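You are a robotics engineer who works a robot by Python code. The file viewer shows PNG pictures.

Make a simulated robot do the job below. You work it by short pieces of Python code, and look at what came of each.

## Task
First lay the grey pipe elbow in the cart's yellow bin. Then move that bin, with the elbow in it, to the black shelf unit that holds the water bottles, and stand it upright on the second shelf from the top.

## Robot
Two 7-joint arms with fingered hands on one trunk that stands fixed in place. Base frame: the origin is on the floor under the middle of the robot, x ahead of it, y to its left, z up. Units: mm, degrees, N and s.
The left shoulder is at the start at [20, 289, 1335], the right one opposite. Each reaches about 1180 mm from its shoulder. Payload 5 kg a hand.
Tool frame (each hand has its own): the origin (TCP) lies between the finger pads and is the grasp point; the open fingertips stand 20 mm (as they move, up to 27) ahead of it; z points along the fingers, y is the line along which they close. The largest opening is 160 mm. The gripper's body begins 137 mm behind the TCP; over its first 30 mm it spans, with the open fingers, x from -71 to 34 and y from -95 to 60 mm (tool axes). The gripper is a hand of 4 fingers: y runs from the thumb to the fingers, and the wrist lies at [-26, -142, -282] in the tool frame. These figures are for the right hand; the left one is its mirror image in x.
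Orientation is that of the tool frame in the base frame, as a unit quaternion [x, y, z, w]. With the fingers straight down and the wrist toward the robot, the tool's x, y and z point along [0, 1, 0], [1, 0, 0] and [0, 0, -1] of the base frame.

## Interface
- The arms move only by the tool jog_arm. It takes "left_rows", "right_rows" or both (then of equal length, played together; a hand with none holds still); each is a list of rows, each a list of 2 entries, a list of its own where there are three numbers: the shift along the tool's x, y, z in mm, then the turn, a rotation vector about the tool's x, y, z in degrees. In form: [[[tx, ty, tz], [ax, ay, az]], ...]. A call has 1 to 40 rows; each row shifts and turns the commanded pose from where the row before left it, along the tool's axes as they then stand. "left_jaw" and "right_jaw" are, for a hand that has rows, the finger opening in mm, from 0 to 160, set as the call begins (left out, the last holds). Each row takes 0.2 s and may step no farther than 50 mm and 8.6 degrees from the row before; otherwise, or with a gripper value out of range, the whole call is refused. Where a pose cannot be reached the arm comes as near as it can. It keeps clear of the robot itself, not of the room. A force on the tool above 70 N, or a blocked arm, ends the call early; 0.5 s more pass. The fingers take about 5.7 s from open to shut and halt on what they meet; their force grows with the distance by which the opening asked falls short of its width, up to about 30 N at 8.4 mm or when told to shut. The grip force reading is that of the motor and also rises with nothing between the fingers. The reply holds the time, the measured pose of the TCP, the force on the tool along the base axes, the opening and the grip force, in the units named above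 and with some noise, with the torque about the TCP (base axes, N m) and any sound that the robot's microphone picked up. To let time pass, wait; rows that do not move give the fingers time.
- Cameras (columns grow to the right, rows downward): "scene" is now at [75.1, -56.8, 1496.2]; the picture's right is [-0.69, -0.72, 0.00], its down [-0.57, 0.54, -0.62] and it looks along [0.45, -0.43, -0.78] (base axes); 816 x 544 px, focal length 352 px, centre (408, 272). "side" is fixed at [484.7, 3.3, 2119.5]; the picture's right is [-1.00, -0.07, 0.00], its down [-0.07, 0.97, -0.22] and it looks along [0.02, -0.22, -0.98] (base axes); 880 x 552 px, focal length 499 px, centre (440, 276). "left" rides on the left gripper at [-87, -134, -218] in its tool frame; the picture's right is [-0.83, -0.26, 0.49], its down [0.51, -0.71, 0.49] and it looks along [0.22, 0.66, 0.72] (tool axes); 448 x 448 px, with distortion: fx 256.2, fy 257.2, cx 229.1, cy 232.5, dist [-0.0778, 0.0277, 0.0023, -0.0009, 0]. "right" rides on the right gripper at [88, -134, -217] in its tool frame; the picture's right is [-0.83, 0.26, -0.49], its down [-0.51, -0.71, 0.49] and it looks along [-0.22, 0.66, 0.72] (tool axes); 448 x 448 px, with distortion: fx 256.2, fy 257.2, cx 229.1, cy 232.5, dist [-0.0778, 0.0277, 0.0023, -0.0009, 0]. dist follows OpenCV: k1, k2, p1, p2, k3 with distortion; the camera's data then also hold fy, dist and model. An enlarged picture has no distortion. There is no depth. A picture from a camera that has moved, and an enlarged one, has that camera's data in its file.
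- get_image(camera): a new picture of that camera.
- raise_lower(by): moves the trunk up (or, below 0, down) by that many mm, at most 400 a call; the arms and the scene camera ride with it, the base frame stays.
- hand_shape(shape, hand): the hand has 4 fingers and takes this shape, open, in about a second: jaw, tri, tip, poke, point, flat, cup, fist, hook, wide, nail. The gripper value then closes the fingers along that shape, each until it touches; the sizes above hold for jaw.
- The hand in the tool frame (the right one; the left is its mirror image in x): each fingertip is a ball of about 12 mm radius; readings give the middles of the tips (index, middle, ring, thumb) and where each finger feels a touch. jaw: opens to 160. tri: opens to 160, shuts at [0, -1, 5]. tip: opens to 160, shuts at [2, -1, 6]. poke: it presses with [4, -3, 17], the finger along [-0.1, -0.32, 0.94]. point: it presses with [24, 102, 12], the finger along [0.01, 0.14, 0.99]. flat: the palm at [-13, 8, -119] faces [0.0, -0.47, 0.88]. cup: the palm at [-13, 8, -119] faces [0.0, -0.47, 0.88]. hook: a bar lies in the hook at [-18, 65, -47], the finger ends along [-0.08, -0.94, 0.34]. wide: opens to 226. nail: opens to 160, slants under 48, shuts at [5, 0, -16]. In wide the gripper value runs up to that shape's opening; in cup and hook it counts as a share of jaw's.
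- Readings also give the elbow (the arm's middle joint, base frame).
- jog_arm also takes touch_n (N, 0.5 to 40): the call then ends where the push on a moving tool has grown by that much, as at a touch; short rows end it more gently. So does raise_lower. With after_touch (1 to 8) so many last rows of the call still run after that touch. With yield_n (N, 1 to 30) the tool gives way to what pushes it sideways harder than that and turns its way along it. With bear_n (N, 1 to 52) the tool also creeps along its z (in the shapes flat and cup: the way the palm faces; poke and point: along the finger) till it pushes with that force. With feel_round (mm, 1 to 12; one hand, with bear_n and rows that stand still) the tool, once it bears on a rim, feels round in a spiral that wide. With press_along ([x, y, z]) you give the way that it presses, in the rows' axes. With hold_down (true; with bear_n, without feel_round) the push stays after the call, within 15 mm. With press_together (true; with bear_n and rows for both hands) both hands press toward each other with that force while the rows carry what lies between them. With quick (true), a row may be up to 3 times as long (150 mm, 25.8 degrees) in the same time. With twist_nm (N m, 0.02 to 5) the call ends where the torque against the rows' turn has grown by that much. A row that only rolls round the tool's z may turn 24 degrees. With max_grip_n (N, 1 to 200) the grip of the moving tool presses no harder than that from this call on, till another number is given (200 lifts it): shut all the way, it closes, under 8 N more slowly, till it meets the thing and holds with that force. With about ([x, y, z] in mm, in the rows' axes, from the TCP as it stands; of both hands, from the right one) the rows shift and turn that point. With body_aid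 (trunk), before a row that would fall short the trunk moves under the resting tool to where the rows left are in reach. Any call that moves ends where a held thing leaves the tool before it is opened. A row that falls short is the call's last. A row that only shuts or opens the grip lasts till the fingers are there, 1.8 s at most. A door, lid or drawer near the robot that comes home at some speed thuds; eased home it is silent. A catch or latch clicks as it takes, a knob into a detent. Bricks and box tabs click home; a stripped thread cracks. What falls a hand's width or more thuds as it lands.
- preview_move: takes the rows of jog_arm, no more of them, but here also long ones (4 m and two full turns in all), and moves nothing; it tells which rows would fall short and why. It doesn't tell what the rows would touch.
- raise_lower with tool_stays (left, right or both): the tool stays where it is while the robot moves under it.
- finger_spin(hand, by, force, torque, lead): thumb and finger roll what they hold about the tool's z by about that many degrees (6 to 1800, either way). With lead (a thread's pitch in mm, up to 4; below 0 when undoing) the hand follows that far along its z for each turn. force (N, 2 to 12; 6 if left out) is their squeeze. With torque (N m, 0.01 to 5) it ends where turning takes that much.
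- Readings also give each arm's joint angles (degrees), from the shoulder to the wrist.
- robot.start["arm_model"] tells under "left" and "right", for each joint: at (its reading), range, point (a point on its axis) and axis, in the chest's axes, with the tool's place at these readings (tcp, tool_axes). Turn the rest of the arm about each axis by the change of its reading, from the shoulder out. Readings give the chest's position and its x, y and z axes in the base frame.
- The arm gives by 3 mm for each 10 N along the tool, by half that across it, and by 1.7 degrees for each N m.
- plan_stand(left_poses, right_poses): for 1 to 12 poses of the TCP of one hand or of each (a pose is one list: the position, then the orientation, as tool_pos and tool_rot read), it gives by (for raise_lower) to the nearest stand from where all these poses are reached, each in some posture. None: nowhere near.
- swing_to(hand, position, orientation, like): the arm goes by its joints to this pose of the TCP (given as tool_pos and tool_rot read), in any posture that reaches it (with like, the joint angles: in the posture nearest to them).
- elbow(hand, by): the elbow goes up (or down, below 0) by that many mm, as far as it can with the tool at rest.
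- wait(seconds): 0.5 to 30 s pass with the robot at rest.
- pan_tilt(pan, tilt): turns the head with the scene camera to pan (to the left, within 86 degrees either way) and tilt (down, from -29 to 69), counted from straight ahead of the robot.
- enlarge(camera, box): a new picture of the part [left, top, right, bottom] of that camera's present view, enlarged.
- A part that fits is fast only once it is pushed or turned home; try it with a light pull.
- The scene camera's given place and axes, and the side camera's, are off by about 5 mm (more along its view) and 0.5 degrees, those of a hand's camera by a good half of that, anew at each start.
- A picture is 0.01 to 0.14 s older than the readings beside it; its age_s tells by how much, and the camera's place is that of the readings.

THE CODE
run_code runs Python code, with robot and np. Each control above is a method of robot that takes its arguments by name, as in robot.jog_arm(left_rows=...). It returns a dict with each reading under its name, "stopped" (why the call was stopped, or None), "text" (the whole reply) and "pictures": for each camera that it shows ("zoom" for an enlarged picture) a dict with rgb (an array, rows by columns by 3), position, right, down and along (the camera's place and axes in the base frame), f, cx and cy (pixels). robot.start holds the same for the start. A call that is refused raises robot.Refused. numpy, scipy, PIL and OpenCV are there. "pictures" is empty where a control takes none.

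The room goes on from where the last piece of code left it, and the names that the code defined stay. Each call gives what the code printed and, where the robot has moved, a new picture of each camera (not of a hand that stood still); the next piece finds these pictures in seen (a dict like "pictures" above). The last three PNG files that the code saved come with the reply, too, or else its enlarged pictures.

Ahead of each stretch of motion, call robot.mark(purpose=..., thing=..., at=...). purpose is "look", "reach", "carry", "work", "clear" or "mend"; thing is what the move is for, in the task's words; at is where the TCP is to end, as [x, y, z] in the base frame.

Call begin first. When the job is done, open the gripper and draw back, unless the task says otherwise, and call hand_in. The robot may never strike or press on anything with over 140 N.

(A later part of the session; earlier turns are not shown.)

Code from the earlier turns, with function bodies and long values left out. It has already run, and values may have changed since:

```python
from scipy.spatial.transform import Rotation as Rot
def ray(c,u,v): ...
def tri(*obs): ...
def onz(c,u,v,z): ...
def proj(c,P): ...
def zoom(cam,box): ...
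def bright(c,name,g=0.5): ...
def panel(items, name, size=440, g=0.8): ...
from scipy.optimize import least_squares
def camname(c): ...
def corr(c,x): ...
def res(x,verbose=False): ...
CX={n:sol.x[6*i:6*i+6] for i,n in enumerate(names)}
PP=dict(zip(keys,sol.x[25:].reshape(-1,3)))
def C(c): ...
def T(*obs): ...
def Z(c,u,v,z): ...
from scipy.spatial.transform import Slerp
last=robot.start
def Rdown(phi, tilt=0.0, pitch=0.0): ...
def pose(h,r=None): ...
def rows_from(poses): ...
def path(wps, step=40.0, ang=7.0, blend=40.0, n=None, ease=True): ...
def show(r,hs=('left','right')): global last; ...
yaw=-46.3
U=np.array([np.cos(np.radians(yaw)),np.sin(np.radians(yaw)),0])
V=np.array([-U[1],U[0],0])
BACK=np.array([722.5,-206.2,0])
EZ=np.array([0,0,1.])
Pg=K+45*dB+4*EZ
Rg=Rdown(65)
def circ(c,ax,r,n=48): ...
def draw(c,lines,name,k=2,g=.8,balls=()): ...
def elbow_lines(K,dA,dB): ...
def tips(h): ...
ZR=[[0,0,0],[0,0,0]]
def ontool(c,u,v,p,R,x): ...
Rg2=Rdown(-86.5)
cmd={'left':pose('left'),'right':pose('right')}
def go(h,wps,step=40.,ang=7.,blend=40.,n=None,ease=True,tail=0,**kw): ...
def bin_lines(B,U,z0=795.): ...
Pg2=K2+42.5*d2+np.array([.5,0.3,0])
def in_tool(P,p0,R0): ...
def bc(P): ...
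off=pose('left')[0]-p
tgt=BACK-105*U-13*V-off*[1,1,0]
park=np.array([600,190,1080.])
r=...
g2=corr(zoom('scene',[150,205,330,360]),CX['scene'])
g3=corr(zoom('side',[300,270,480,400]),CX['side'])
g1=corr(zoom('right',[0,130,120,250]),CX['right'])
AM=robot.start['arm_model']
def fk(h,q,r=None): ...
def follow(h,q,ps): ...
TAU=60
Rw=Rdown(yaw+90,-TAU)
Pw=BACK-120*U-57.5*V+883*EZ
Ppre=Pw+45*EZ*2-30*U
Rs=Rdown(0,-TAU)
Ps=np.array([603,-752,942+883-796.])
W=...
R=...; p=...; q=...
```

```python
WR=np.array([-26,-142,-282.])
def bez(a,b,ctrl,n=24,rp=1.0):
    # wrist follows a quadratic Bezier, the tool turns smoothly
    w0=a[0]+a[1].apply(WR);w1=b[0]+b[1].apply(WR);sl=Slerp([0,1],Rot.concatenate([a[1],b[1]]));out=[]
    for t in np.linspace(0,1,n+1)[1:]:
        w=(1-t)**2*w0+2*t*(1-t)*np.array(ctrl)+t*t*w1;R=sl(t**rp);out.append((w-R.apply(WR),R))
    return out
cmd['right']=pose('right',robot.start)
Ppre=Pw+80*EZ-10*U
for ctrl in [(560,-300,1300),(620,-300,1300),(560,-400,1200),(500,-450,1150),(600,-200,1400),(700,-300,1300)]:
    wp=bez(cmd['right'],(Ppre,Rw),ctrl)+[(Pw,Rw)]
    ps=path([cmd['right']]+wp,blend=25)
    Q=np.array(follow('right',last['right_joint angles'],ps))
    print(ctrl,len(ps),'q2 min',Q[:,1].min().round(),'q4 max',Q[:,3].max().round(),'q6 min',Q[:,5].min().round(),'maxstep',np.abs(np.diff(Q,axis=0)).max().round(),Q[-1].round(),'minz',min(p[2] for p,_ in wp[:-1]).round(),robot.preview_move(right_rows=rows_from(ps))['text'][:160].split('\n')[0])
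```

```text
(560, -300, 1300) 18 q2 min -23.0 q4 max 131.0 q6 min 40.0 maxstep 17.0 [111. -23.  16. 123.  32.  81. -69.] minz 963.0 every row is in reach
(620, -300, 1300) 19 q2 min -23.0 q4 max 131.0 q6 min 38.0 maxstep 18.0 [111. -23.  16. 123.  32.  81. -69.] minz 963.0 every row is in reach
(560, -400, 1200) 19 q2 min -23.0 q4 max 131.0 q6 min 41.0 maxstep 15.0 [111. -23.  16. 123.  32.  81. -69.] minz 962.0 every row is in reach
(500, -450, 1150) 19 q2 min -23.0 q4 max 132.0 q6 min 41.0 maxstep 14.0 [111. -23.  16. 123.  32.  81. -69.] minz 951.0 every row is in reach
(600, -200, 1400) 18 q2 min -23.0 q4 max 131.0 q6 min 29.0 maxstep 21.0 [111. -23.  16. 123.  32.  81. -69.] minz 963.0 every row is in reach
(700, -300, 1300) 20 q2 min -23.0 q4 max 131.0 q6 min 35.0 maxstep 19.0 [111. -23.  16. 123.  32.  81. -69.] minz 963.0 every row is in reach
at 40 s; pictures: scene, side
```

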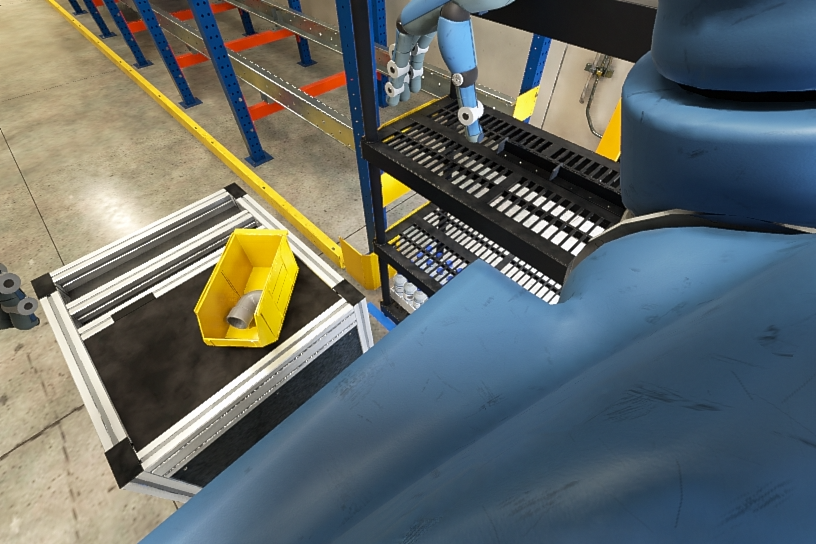

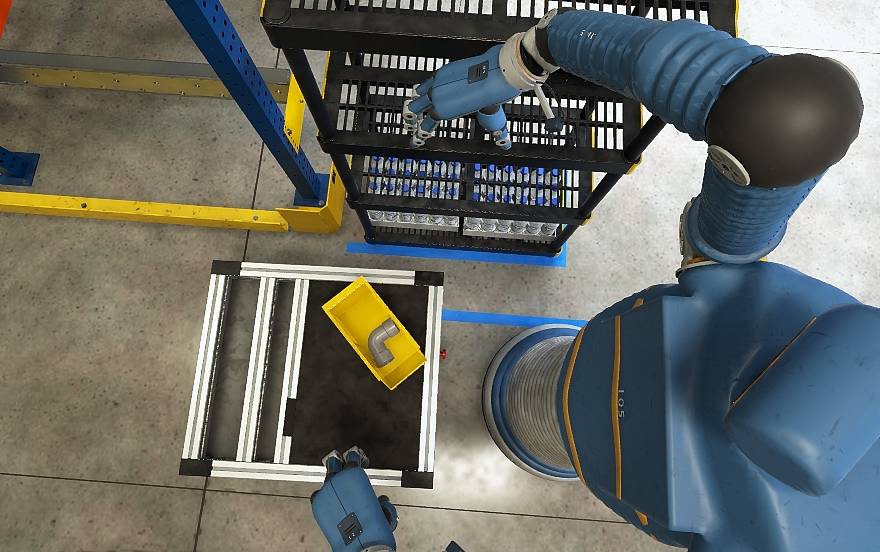

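```python
wp=bez(cmd['right'],(Ppre,Rw),(550,-300,1310))
box=np.array([[x,y,z] for x in(-80,39) for y in(-107,117) for z in(-206,18)])
ymin=[round((p+R.apply(box))[:,1].min()) for p,R in [cmd['right']]+wp];print(ymin)
assert min(ymin[1:])>ymin[0]
robot.mark(purpose='reach',thing='yellow bin',at=Pw.round(0).tolist())
r=go('right',wp,step=36,ang=5,blend=25,right_jaw=52)
print(bc(pose('right')[0]))
g1=zoom('right',[40,170,300,430]);draw(g1,bin_lines(BACK,U),'g1.png',k=2,balls=tips('right'))
g2=zoom('left',[240,80,420,260]);draw(g2,bin_lines(BACK,U),'g2.png',k=2,balls=tips('right'))
g3=corr(zoom('side',[300,260,500,400]),CX['side']);draw(g3,bin_lines(BACK,U),'g3.png',k=1.5,balls=tips('right'))
```

```text
[-587, -578, -570, -561, -552, -543, -533, -523, -512, -501, -489, -477, -465, -451, -437, -423, -408, -393, -376, -360, -342, -324, -305, -286, -266]
t 44.5 stopped None chest [8.5, 2.1, 1335.5]
{'tool_pos': [591.1, -149.0, 964.0], 'tool_rot': [0.342, 0.796, -0.196, 0.459], 'wrist_force': [-1.0, 0.1, 0.4], 'ft_torque': [0.03, 0.01, 0.02], 'finger_gap': 51.7, 'gripper_force': 0.1, 'shape': 'jaw', 'fingertips': [[9.7, 37.9, 5.6], [-19.0, 38.2, 6.1], [-49.0, 38.8, -0.7], [0.6, -39.0, 3.8]], 'joint angles': [124.8, -23.8, 22.1, 131.2, 36.9, 77.8, -69.2], 'elbow': [370.9, -95.9, 1541.6]}
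rows 17 meas-cmd [-0.   2.9  1. ] []
[132.1 -55.5 964. ]
at 45 s; pictures: scene, right, side, g1.png, g2.png, g3.png
```

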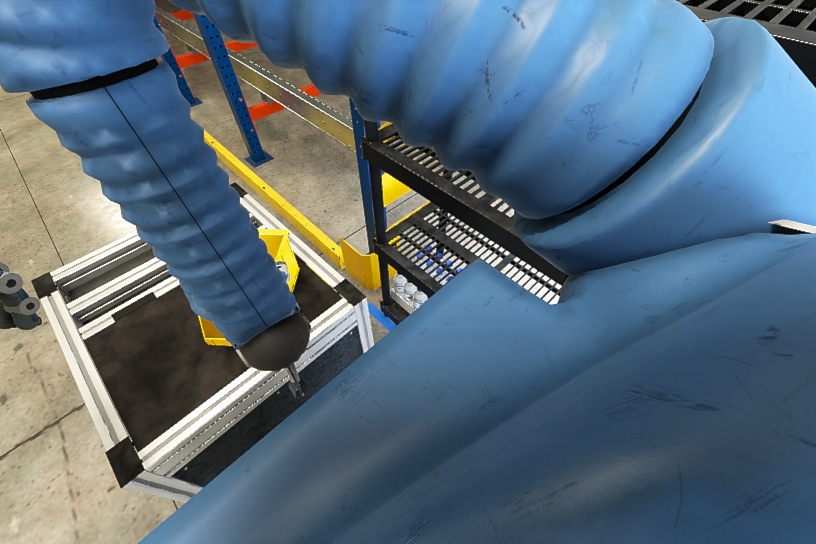

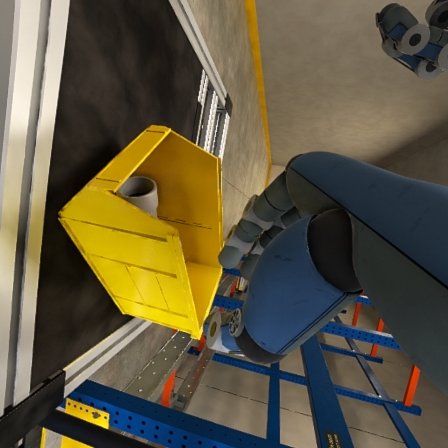

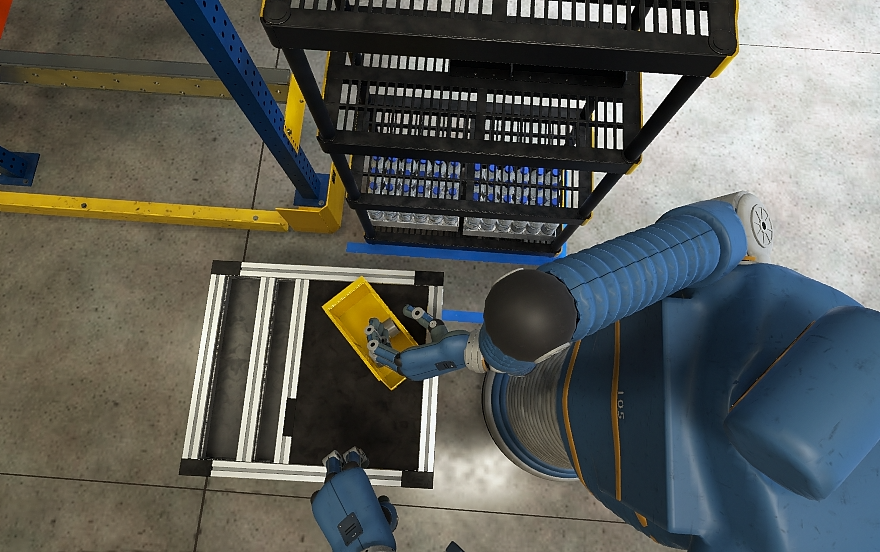

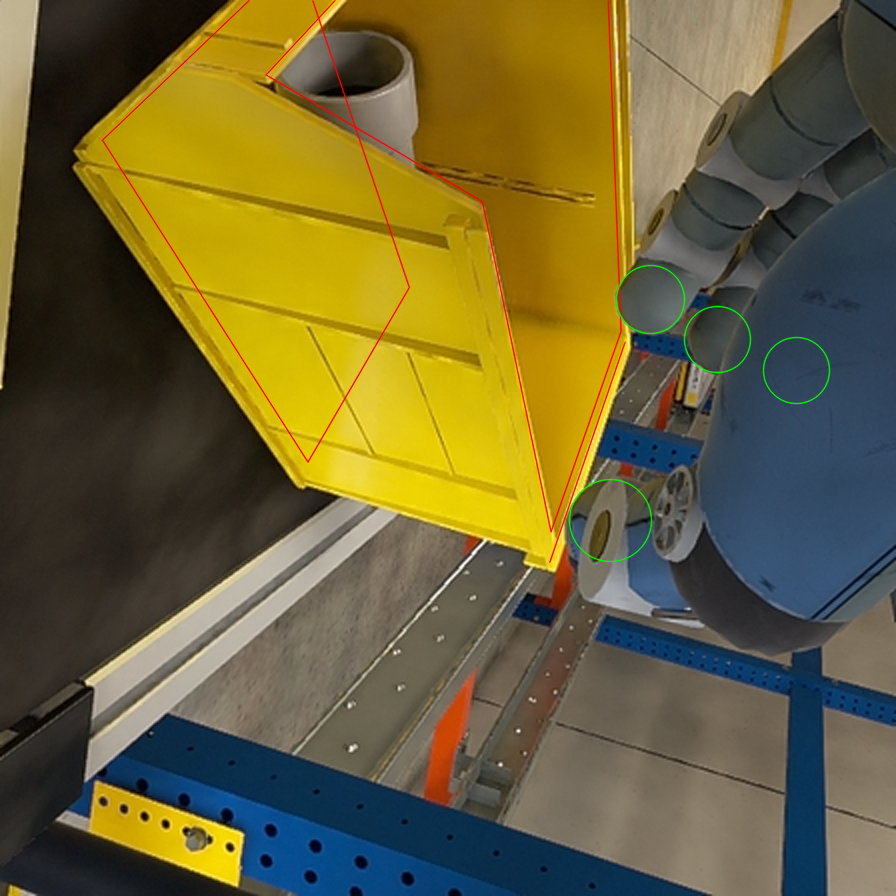

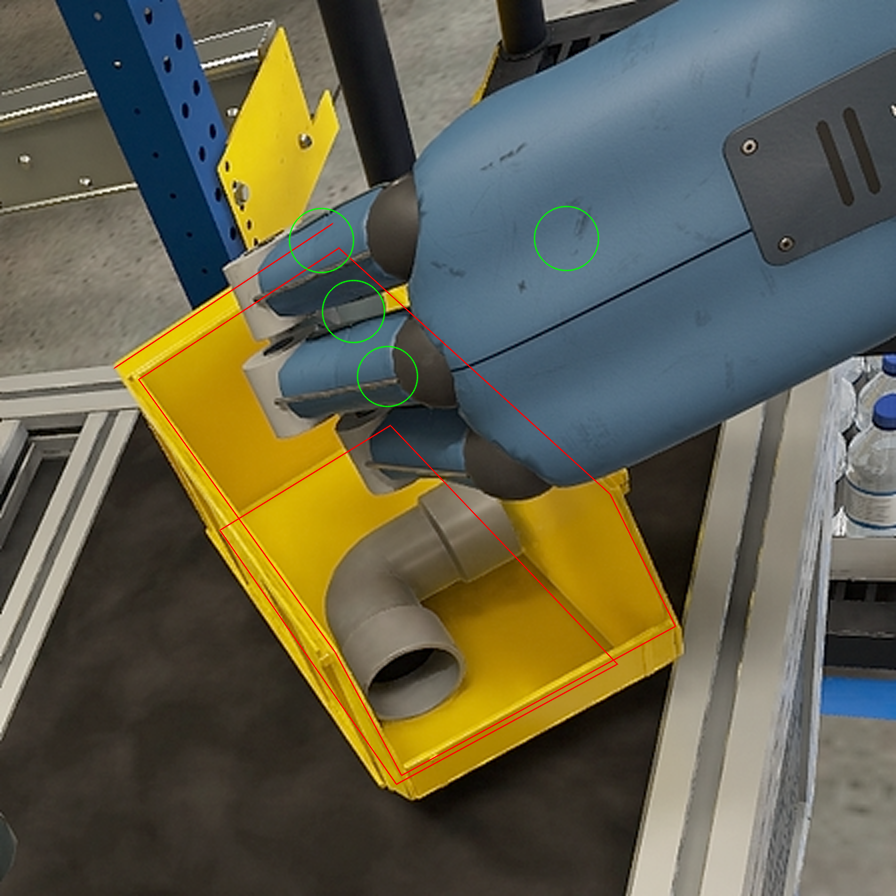

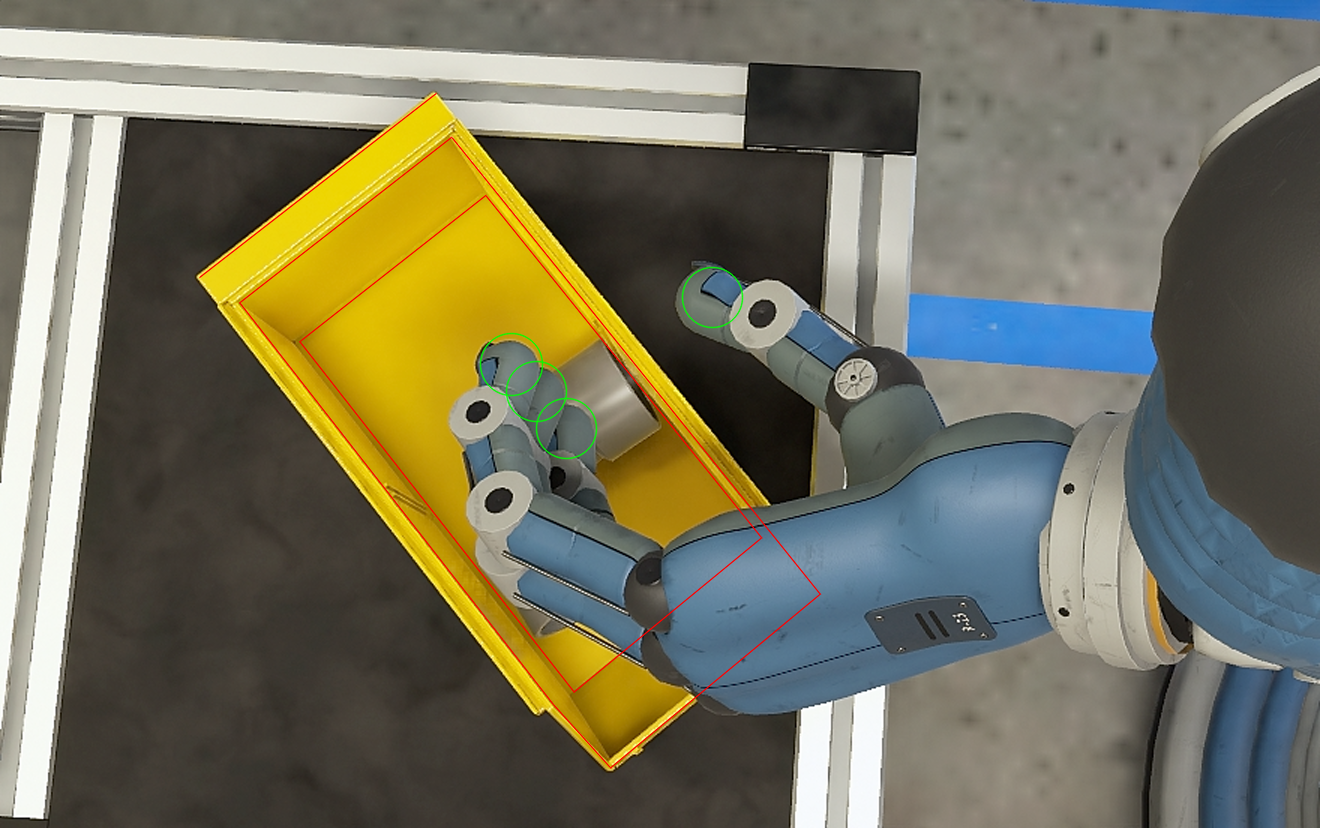

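```python
shelf0=corr(zoom('side',[290,20,690,200]),CX['side']);bright(shelf0,'shelf0.png',.6)
off=pose('right')[0]-cmd['right'][0]
Pw=BACK-119*U-56.5*V+882*EZ
r=go('right',[(Pw-off,Rw)],step=20,right_jaw=30)
if r['stopped'] is None and 'right_touch' not in r:
    r=robot.jog_arm(right_rows=[ZR],right_jaw=0);show(r,['right'])
print(bc(pose('right')[0]))
g1=zoom('right',[70,110,370,410]);draw(g1,bin_lines(BACK,U),'g1.png',k=2,balls=tips('right'))
g3=corr(zoom('side',[300,260,500,400]),CX['side']);draw(g3,bin_lines(BACK,U),'g3.png',k=1.5,balls=tips('right'))
```

```text
t 47.0 stopped None chest [8.9, 1.6, 1335.2]
{'tool_pos': [597.7, -158.4, 882.1], 'tool_rot': [0.341, 0.796, -0.196, 0.459], 'wrist_force': [0.1, -0.6, -0.2], 'ft_torque': [0.0, 0.0, 0.02], 'finger_gap': 28.4, 'gripper_force': 0.1, 'shape': 'jaw', 'fingertips': [[9.8, 27.5, 6.1], [-18.7, 27.1, 5.8], [-48.2, 28.5, -0.2], [0.4, -27.8, 4.5]], 'joint angles': [106.2, -8.7, 24.2, 124.2, 26.2, 90.7, -83.1], 'elbow': [449.4, -208.1, 1429.2]}
rows 7 meas-cmd [-1.8  3.7  1.1] []
t 48.6 stopped None chest [9.0, 1.6, 1335.2]
{'tool_pos': [597.8, -158.6, 882.0], 'tool_rot': [0.34, 0.796, -0.198, 0.46], 'wrist_force': [0.8, -0.2, 0.6], 'mean force': [0.33, 0.31, 0.09], 'ft_torque': [-0.1, 0.06, 0.09], 'finger_gap': 0.2, 'gripper_force': 29.7, 'shape': 'jaw', 'fingertips': [[9.7, 10.1, 7.8], [-18.8, 11.1, 5.1], [-47.9, 8.7, 1.7], [0.8, -11.9, 3.5]], 'touch': [[10.1, 1.3, 5.2], [-18.7, 0.6, 5.3], [-44.1, 0.6, 4.6], [1.0, -2.5, 6.0]], 'joint angles': [106.2, -8.8, 24.1, 124.2, 26.2, 90.7, -83.2], 'elbow': [453.4, -205.7, 1426.9]}
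[120.6 -57.3 882. ]
at 49 s; pictures: scene, right, side, shelf0.png, g1.png, g3.png
```

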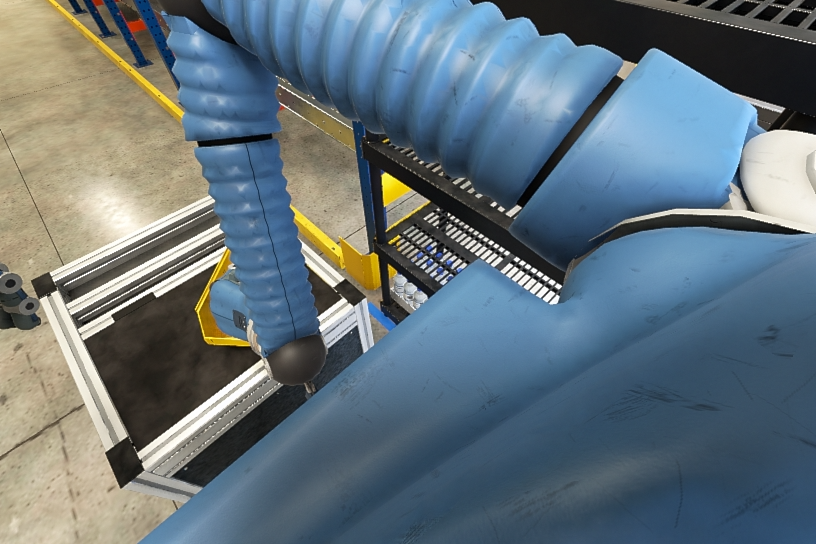

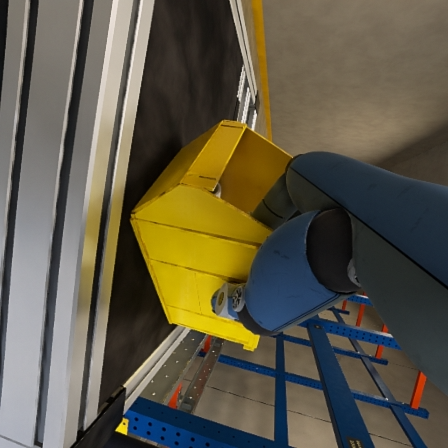

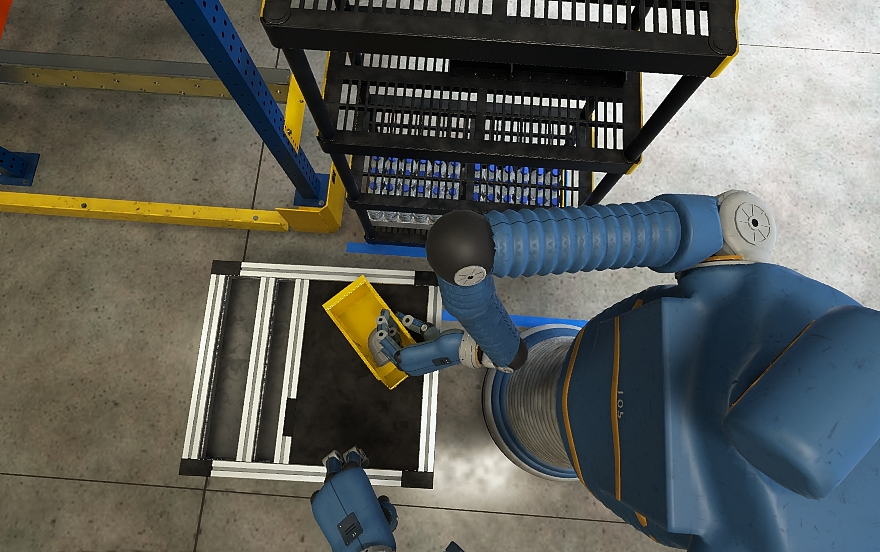

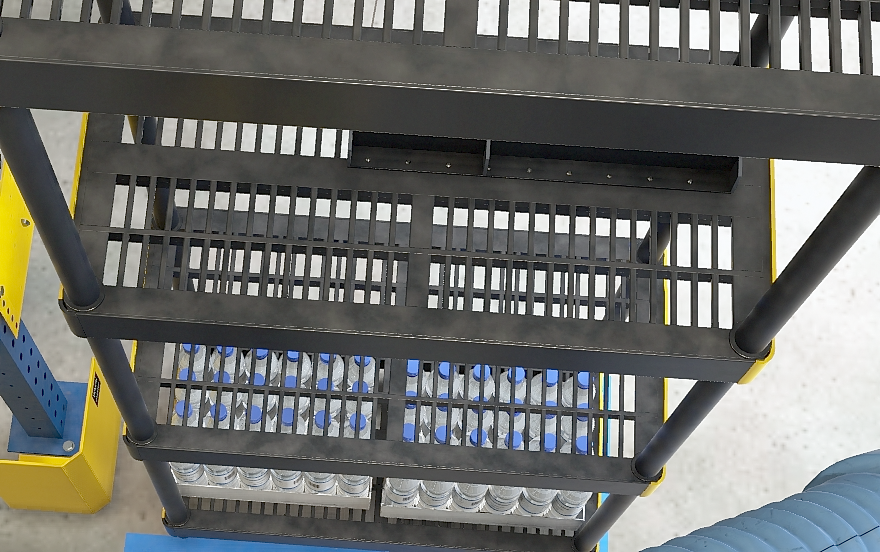

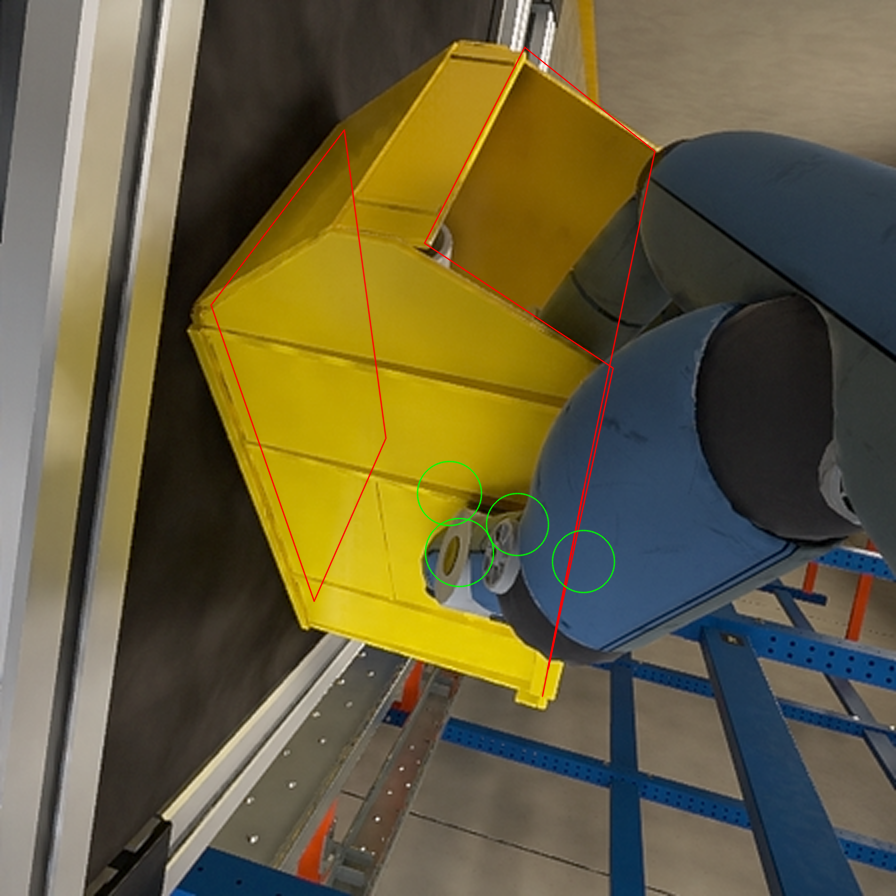

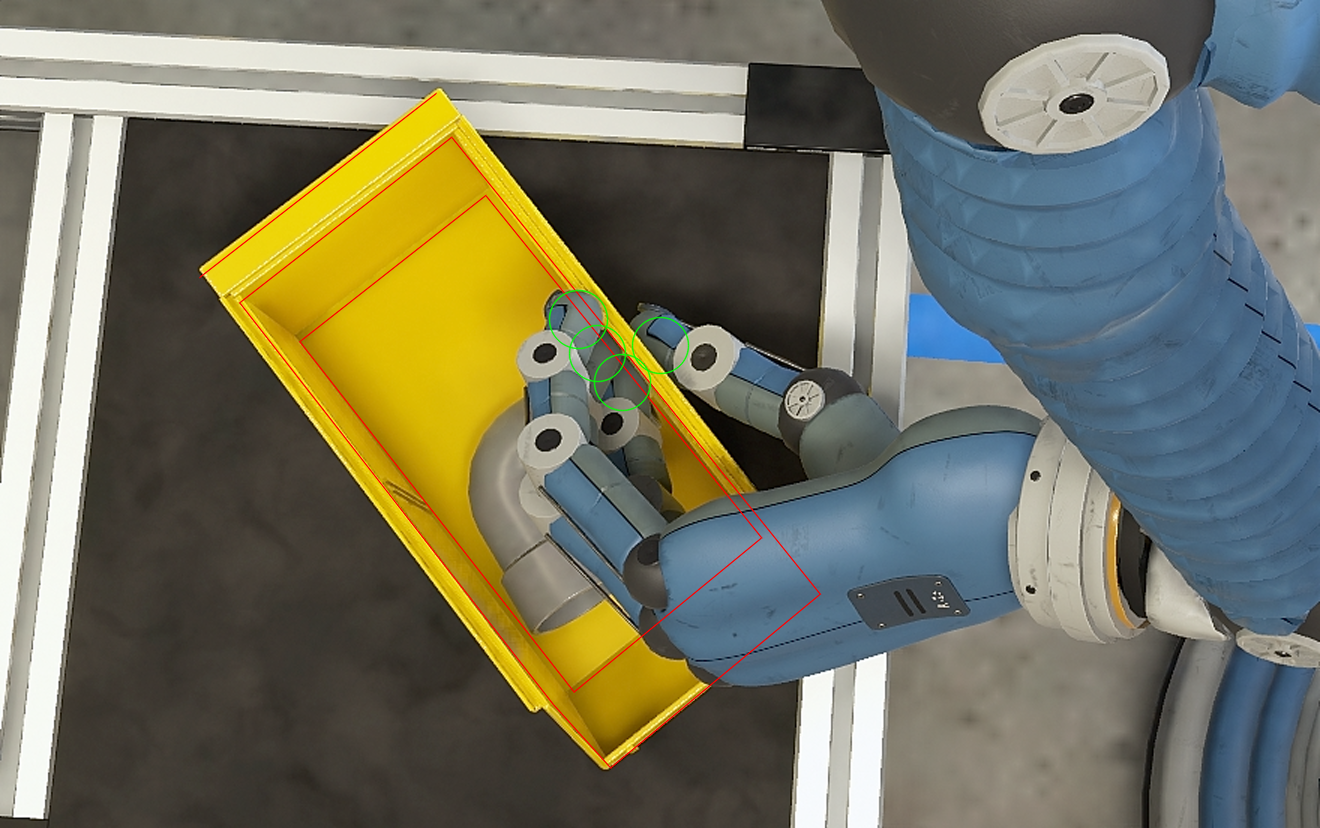

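```python
Ps=np.array([603,-752,1028.])
robot.mark(purpose='carry',thing='yellow bin',at=Ps.tolist())
pW,RW=pose('right')
def held():
    p,R=pose('right');return [p+R.apply(RW.inv().apply(L-pW)) for L in bin_lines(BACK,U)]
p,R=cmd['right']
r=go('right',[(p+[0,-3,40],R)],step=10,tail=3)
g1=zoom('right',[70,110,370,410]);draw(g1,held(),'g1.png',k=2,balls=tips('right'))
g3=corr(zoom('side',[300,260,500,400]),CX['side']);draw(g3,held(),'g3.png',k=1.5,balls=tips('right'))
```

```text
t 50.6 stopped None chest [10.0, 1.9, 1334.4]
{'tool_pos': [598.6, -163.2, 923.8], 'tool_rot': [0.341, 0.797, -0.198, 0.458], 'wrist_force': [-0.1, 0.1, -1.3], 'mean force': [0.23, 0.22, -2.17], 'ft_torque': [-0.09, 0.14, 0.02], 'finger_gap': 0.2, 'gripper_force': 30.3, 'shape': 'jaw', 'fingertips': [[9.7, 10.1, 7.8], [-18.8, 11.1, 5.1], [-47.7, 8.1, 0.5], [0.8, -11.9, 3.5]], 'touch': [[10.4, 2.4, 4.8], [-18.8, 0.9, 3.8], [-42.6, 0.4, 3.6], [-0.2, -2.3, 5.8]], 'joint angles': [111.8, -7.5, 25.9, 128.1, 27.9, 89.0, -83.9], 'elbow': [439.2, -215.4, 1471.8]}
rows 9 meas-cmd [-0.9  1.9  2.8] []
at 51 s; pictures: scene, right, side, g1.png, g3.png
```

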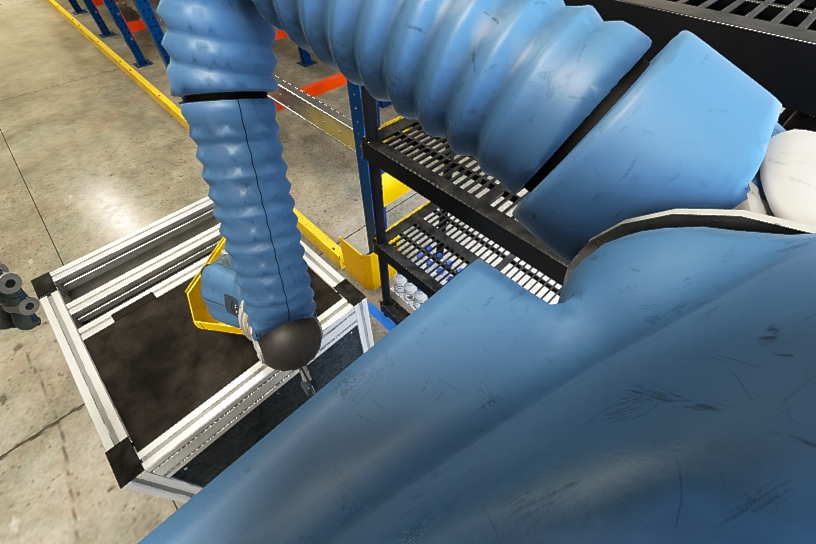

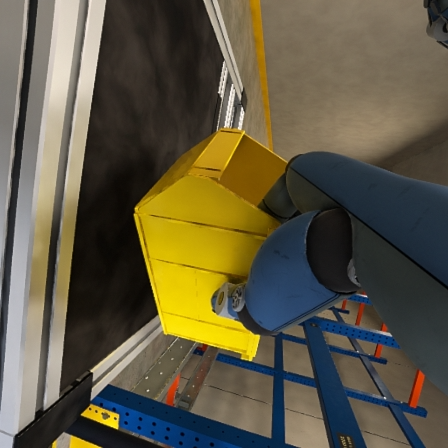

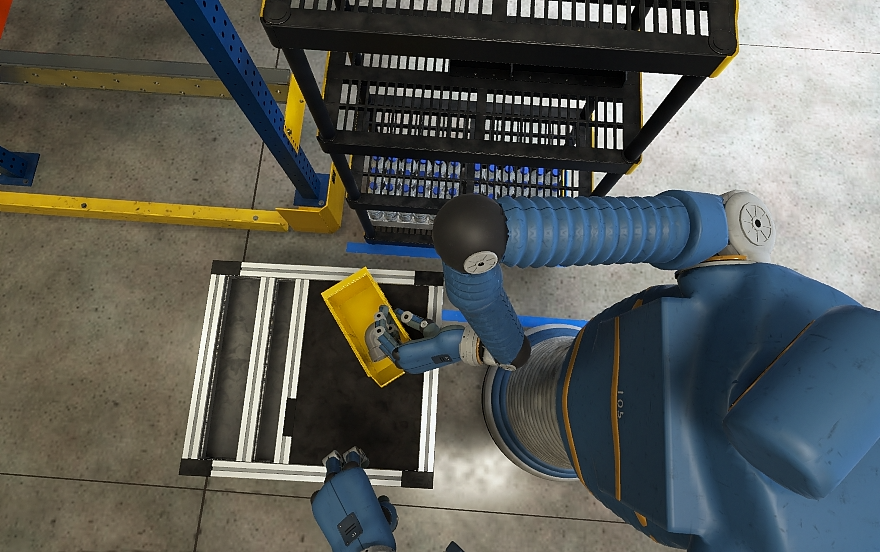

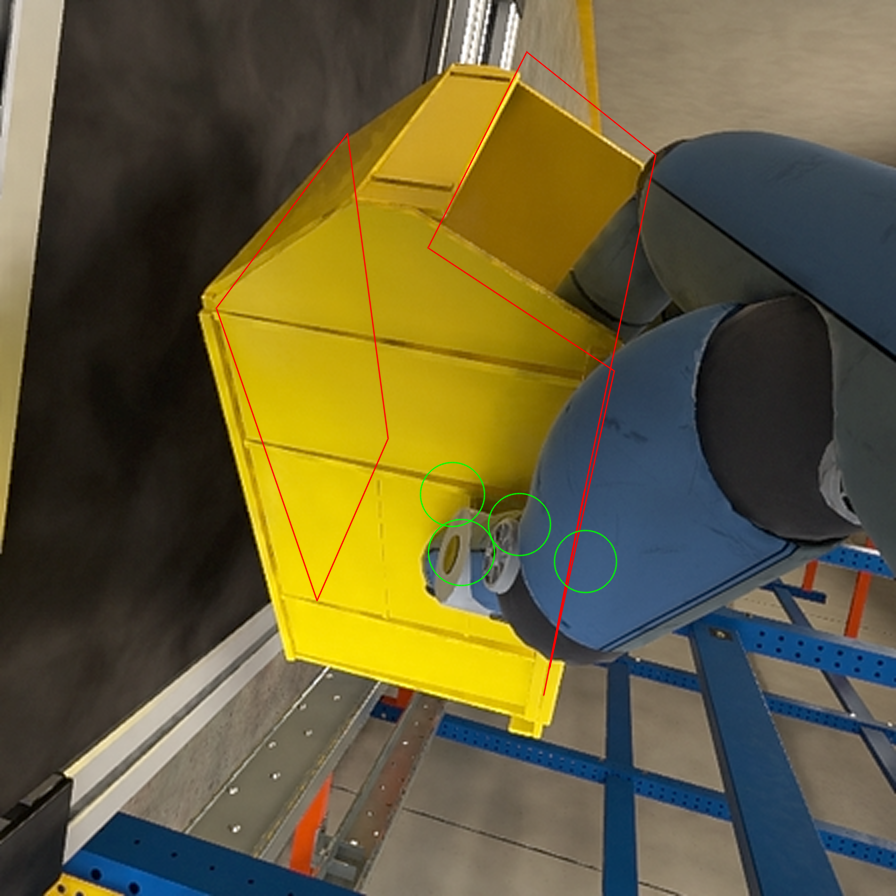

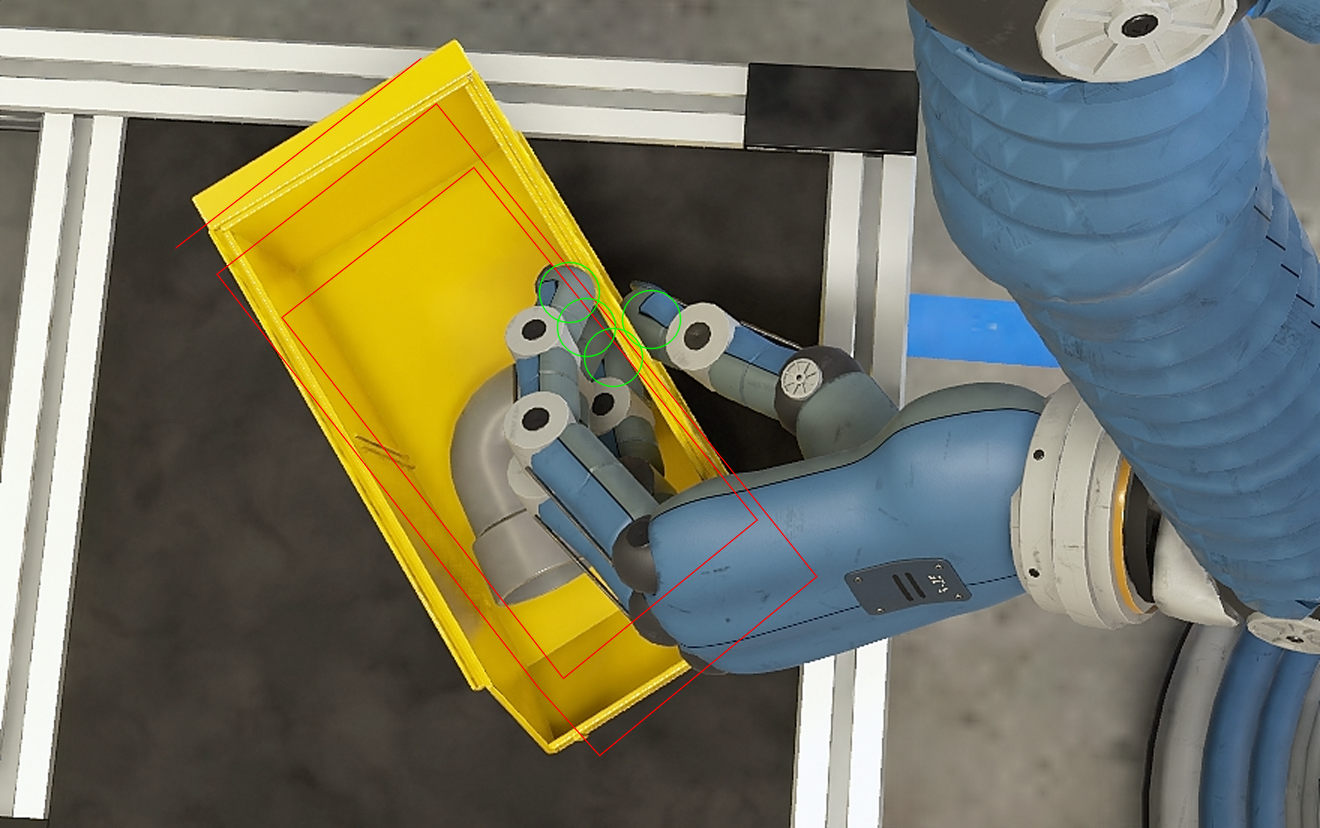

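```python
def B(s,v,z):return BACK-s*U+v*V+z*EZ
def fitbin(obs,x0=None):
    p,R=pose('right')
    def place(x,P):return p+R.apply(Rot.from_rotvec(x[3:],degrees=True).apply(RW.inv().apply(P-pW))+x[:3])
    def f(x):return np.concatenate([(proj(c,place(x,P))[0]*k-[u,v]) for c,k,P,u,v in obs])
    s=least_squares(f,np.zeros(6),loss='soft_l1',f_scale=3);print('res',s.fun.round());return s.x
obs=[(g3,1.5,PP['binA'],192,199),(g3,1.5,PP['binB'],456,40),(g3,1.5,B(242,57,868),550,753),(g3,1.5,B(209,62.5,921),475,688),
(g1,2,B(241,56,868),519,76),(g1,2,B(241,-56,868),441,221),(g1,2,B(199,-59,795),201,314),(g1,2,B(-3,-60,796),288,660)]
xb=fitbin(obs);print(xb.round(1))
def held(p=None,R=None):
    if p is None:p,R=pose('right')
    return [p+R.apply(Rot.from_rotvec(xb[3:],degrees=True).apply(RW.inv().apply(L-pW))+xb[:3]) for L in bin_lines(BACK,U)]
print(held()[2].round())
g2=zoom('left',[230,70,420,260]);draw(g2,held(),'g2.png',k=2,balls=tips('right'))
def Rlevel(binyaw):
    return Rot.from_euler('z',binyaw-yaw,degrees=True)*RW*Rot.from_rotvec(xb[3:],degrees=True).inv()
Rs=Rlevel(-90);print(Rs.as_matrix().T.round(2),Rs.apply(WR).round())
W=[cmd['right'],(np.array([603,-215,1010.]),Rlevel(-66)),(np.array([603,-390,1065.]),Rs),(np.array([603,-600,1062.]),Rs),(Ps+25*EZ,Rs),(Ps,Rs)]
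q=last['right_joint angles']
for a,b in zip(W[:-1],W[1:]):
    q=follow('right',q,path([a,b]))[-1];p,R,pts,axs=fk('right',q);print(b[0].round(),q.round(),'elbow',pts[3].round(),'fore',pts[4].round(),'wrist',pts[5].round())
```

```text
res [ 2. -1. -2. -4.  3. -3.  0. -2. -7. -1.  0. -3.  3. -0.  1. -6.]
[ 0.6 -0.8  0.1  8.   0.2  0.7]
[[ 754. -198.  832.]
 [ 668. -261.  839.]
 [ 549.  -99.  839.]
 [ 634.  -36.  833.]
 [ 754. -198.  832.]]
[[-0.01  0.49 -0.87]
 [ 0.99  0.13  0.06]
 [ 0.14 -0.86 -0.49]] [-179.  212.  153.]
[ 603. -215. 1010.] [121.  -1.  30. 131.  39.  90. -85.] elbow [ 421. -256. 1539.] fore [ 421. -196. 1416.] wrist [ 353.  -95. 1163.]
[ 603. -390. 1065.] [129.  12.  24. 129.  51.  86. -88.] elbow [ 386. -362. 1588.] fore [ 421. -301. 1471.] wrist [ 424. -178. 1218.]
[ 603. -600. 1062.] [137.  29.   0. 129.  26.  74. -90.] elbow [ 314. -502. 1598.] fore [ 371. -474. 1477.] wrist [ 424. -388. 1215.]
[ 603. -752. 1053.] [142.  39. -15. 120.  11.  61. -91.] elbow [ 258. -575. 1584.] fore [ 328. -579. 1467.] wrist [ 424. -540. 1206.]
[ 603. -752. 1028.] [138.  41. -13. 118.  10.  63. -90.] elbow [ 270. -582. 1564.] fore [ 337. -584. 1445.] wrist [ 424. -540. 1181.]
at 51 s; pictures: g2.png
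```

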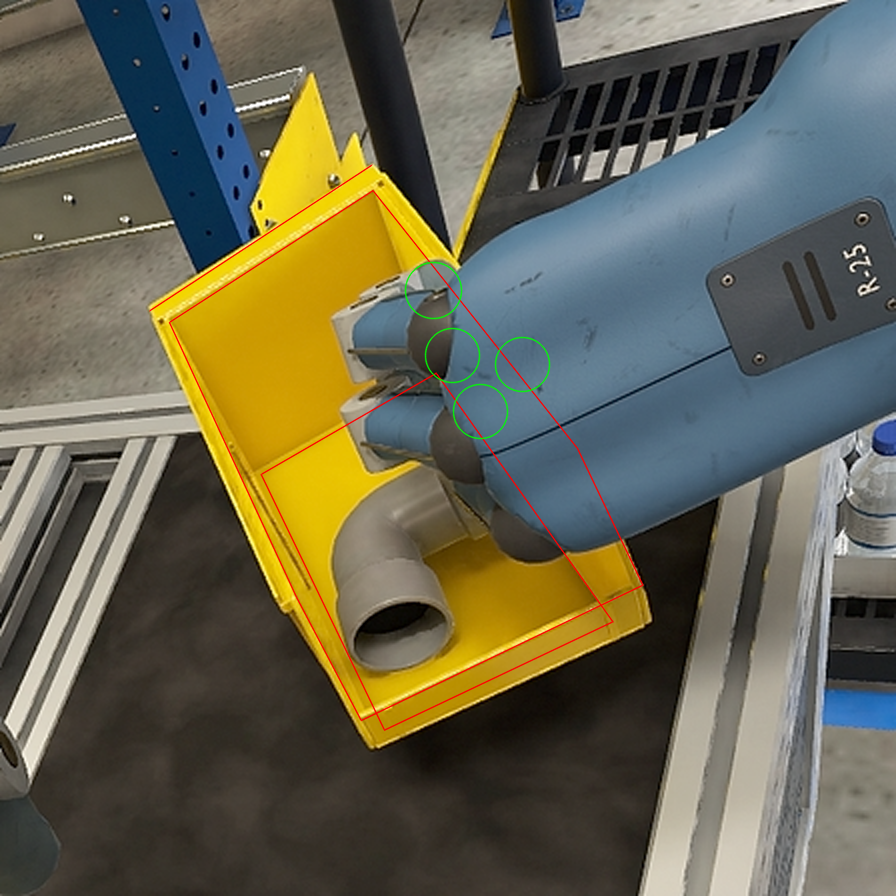

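```python
def boxd(P,lo,hi):return np.linalg.norm(np.maximum(0,np.maximum(np.array(lo)-P,P-np.array(hi))),axis=-1)
def clear(q):
    p,R,pts,axs=fk('right',q);lo,hi=(5,-1025,1308),(845,-599,1372)
    t=np.linspace(0,1.3,27);F=pts[5]+np.outer(t,pts[4]-pts[5]);rad=np.clip(36+28*t,43,66)
    a=(boxd(F,lo,hi)-rad).min()
    fl=p+R.apply(circ(np.array([-26,-111,-237.]),np.array([0,.61,.79]),54));b=boxd(fl,lo,hi).min()
    return round(a),round(b)
def swivel(q,P,R,n):
    q=np.array(q,float)
    for i in range(abs(n)):
        p,Rr,pts,axs=fk('right',q);J=np.r_[np.cross(axs,(p-pts)/1000).T,axs.T];v=np.linalg.svd(J)[2][-1]
        if v[1]>0:v=-v
        q=follow('right',q+np.sign(n)*v*2,[(P,R)])[-1]
    return q
for by,X,Y in [(-90,603,-740),(-90,640,-735),(-97,640,-735),(-105,640,-735),(-115,650,-730)]:
    Rs=Rlevel(by);Ps=np.array([X,Y,1028.]);mid=(np.array([X-10,-400,1065.]),Rs)
    q1=follow('right',last['right_joint angles'],path([cmd['right'],(np.array([610,-215,1010.]),Rlevel(-66)),mid]))[-1]
    best=max(range(0,24,2),key=lambda n:fk('right',swivel(q1,*mid,n))[2][3][2])
    for n in (0,best):
        q2=swivel(q1,*mid,n);Q=follow('right',q2,path([mid,(Ps+25*EZ,Rs),(Ps,Rs)],blend=5))
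        print(by,X,Y,'n',n,'elbow mid',fk('right',q2)[2][3].round(),'q2',q2[1].round(),'end',fk('right',Q[-1])[2][3].round(),np.min([clear(q) for q in Q],axis=0))
```

```text
-90 603 -740 n 0 elbow mid [ 382. -368. 1591.] q2 13.0 end [ 278. -573. 1567.] [-19  78]
-90 603 -740 n 18 elbow mid [ 354. -207. 1628.] q2 -9.0 end [ 356. -454. 1583.] [40 78]
-90 640 -735 n 0 elbow mid [ 385. -366. 1587.] q2 12.0 end [ 291. -568. 1557.] [-15  81]
-90 640 -735 n 18 elbow mid [ 360. -209. 1622.] q2 -9.0 end [ 363. -450. 1577.] [45 81]
-97 640 -735 n 0 elbow mid [ 394. -359. 1576.] q2 12.0 end [ 307. -557. 1550.] [-1 88]
-97 640 -735 n 20 elbow mid [ 361. -190. 1615.] q2 -11.0 end [ 378. -423. 1573.] [68 88]
-105 640 -735 n 0 elbow mid [ 403. -352. 1563.] q2 11.0 end [ 324. -546. 1540.] [12 97]
-105 640 -735 n 20 elbow mid [ 369. -191. 1605.] q2 -11.0 end [ 388. -405. 1566.] [87 97]
-115 650 -730 n 0 elbow mid [ 417. -343. 1542.] q2 10.0 end [ 350. -528. 1522.] [ 27 109]
-115 650 -730 n 22 elbow mid [ 380. -180. 1585.] q2 -13.0 end [ 409. -369. 1548.] [113 109]
at 51 s; pictures: none, as the robot has not moved
```

```python
Rs=Rlevel(-92);Ps=np.array([625,-742,1028.])
robot.mark(purpose='carry',thing='yellow bin',at=Ps.tolist())
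r=go('right',[(np.array([608,-215,1005.]),Rlevel(-66)),(np.array([620,-410,1062.]),Rs)],step=22,ang=3.5,blend=40)
print(held()[2].round())
g1=zoom('right',[70,110,370,410]);draw(g1,held(),'g1.png',k=2,balls=tips('right'))
g3=corr(zoom('side',[290,120,530,290]),CX['side']);draw(g3,held(),'g3.png',k=1.5,balls=tips('right'))
q=last['right_joint angles'];P_,R_=fk('right',q)[:2]
for n in range(0,26,3):print(n,fk('right',swivel(q,P_,R_,n))[2][3].round())
```

```text
t 54.5 stopped None chest [9.4, 0.7, 1335.0]
{'tool_pos': [615.4, -406.6, 1063.3], 'tool_rot': [0.592, 0.627, -0.321, 0.391], 'wrist_force': [-0.6, 0.1, -2.3], 'ft_torque': [0.06, 0.16, -0.02], 'finger_gap': 0.2, 'gripper_force': 29.9, 'shape': 'jaw', 'fingertips': [[10.0, 11.0, 6.4], [-19.7, 11.3, 5.4], [-47.8, 7.2, 0.2], [0.8, -11.9, 3.5]], 'touch': [[9.4, 1.7, 5.1], [-19.2, 1.1, 4.3], [-43.1, -0.7, 1.6], [-0.7, -2.1, 5.6]], 'joint angles': [129.0, 12.9, 23.4, 127.8, 51.8, 86.2, -89.2], 'elbow': [380.6, -375.5, 1588.2]}
rows 16 meas-cmd [-4.6  3.4  1.3] []
[[ 721. -531.  980.]
 [ 615. -527.  979.]
 [ 622. -326.  978.]
 [ 728. -330.  979.]
 [ 721. -531.  980.]]
0 [ 383. -372. 1588.]
3 [ 380. -347. 1599.]
6 [ 377. -321. 1608.]
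9 [ 373. -295. 1615.]
12 [ 368. -268. 1621.]
15 [ 363. -241. 1625.]
18 [ 357. -214. 1626.]
21 [ 350. -187. 1626.]
24 [ 343. -160. 1623.]
at 55 s; pictures: scene, right, side, g1.png, g3.png
```

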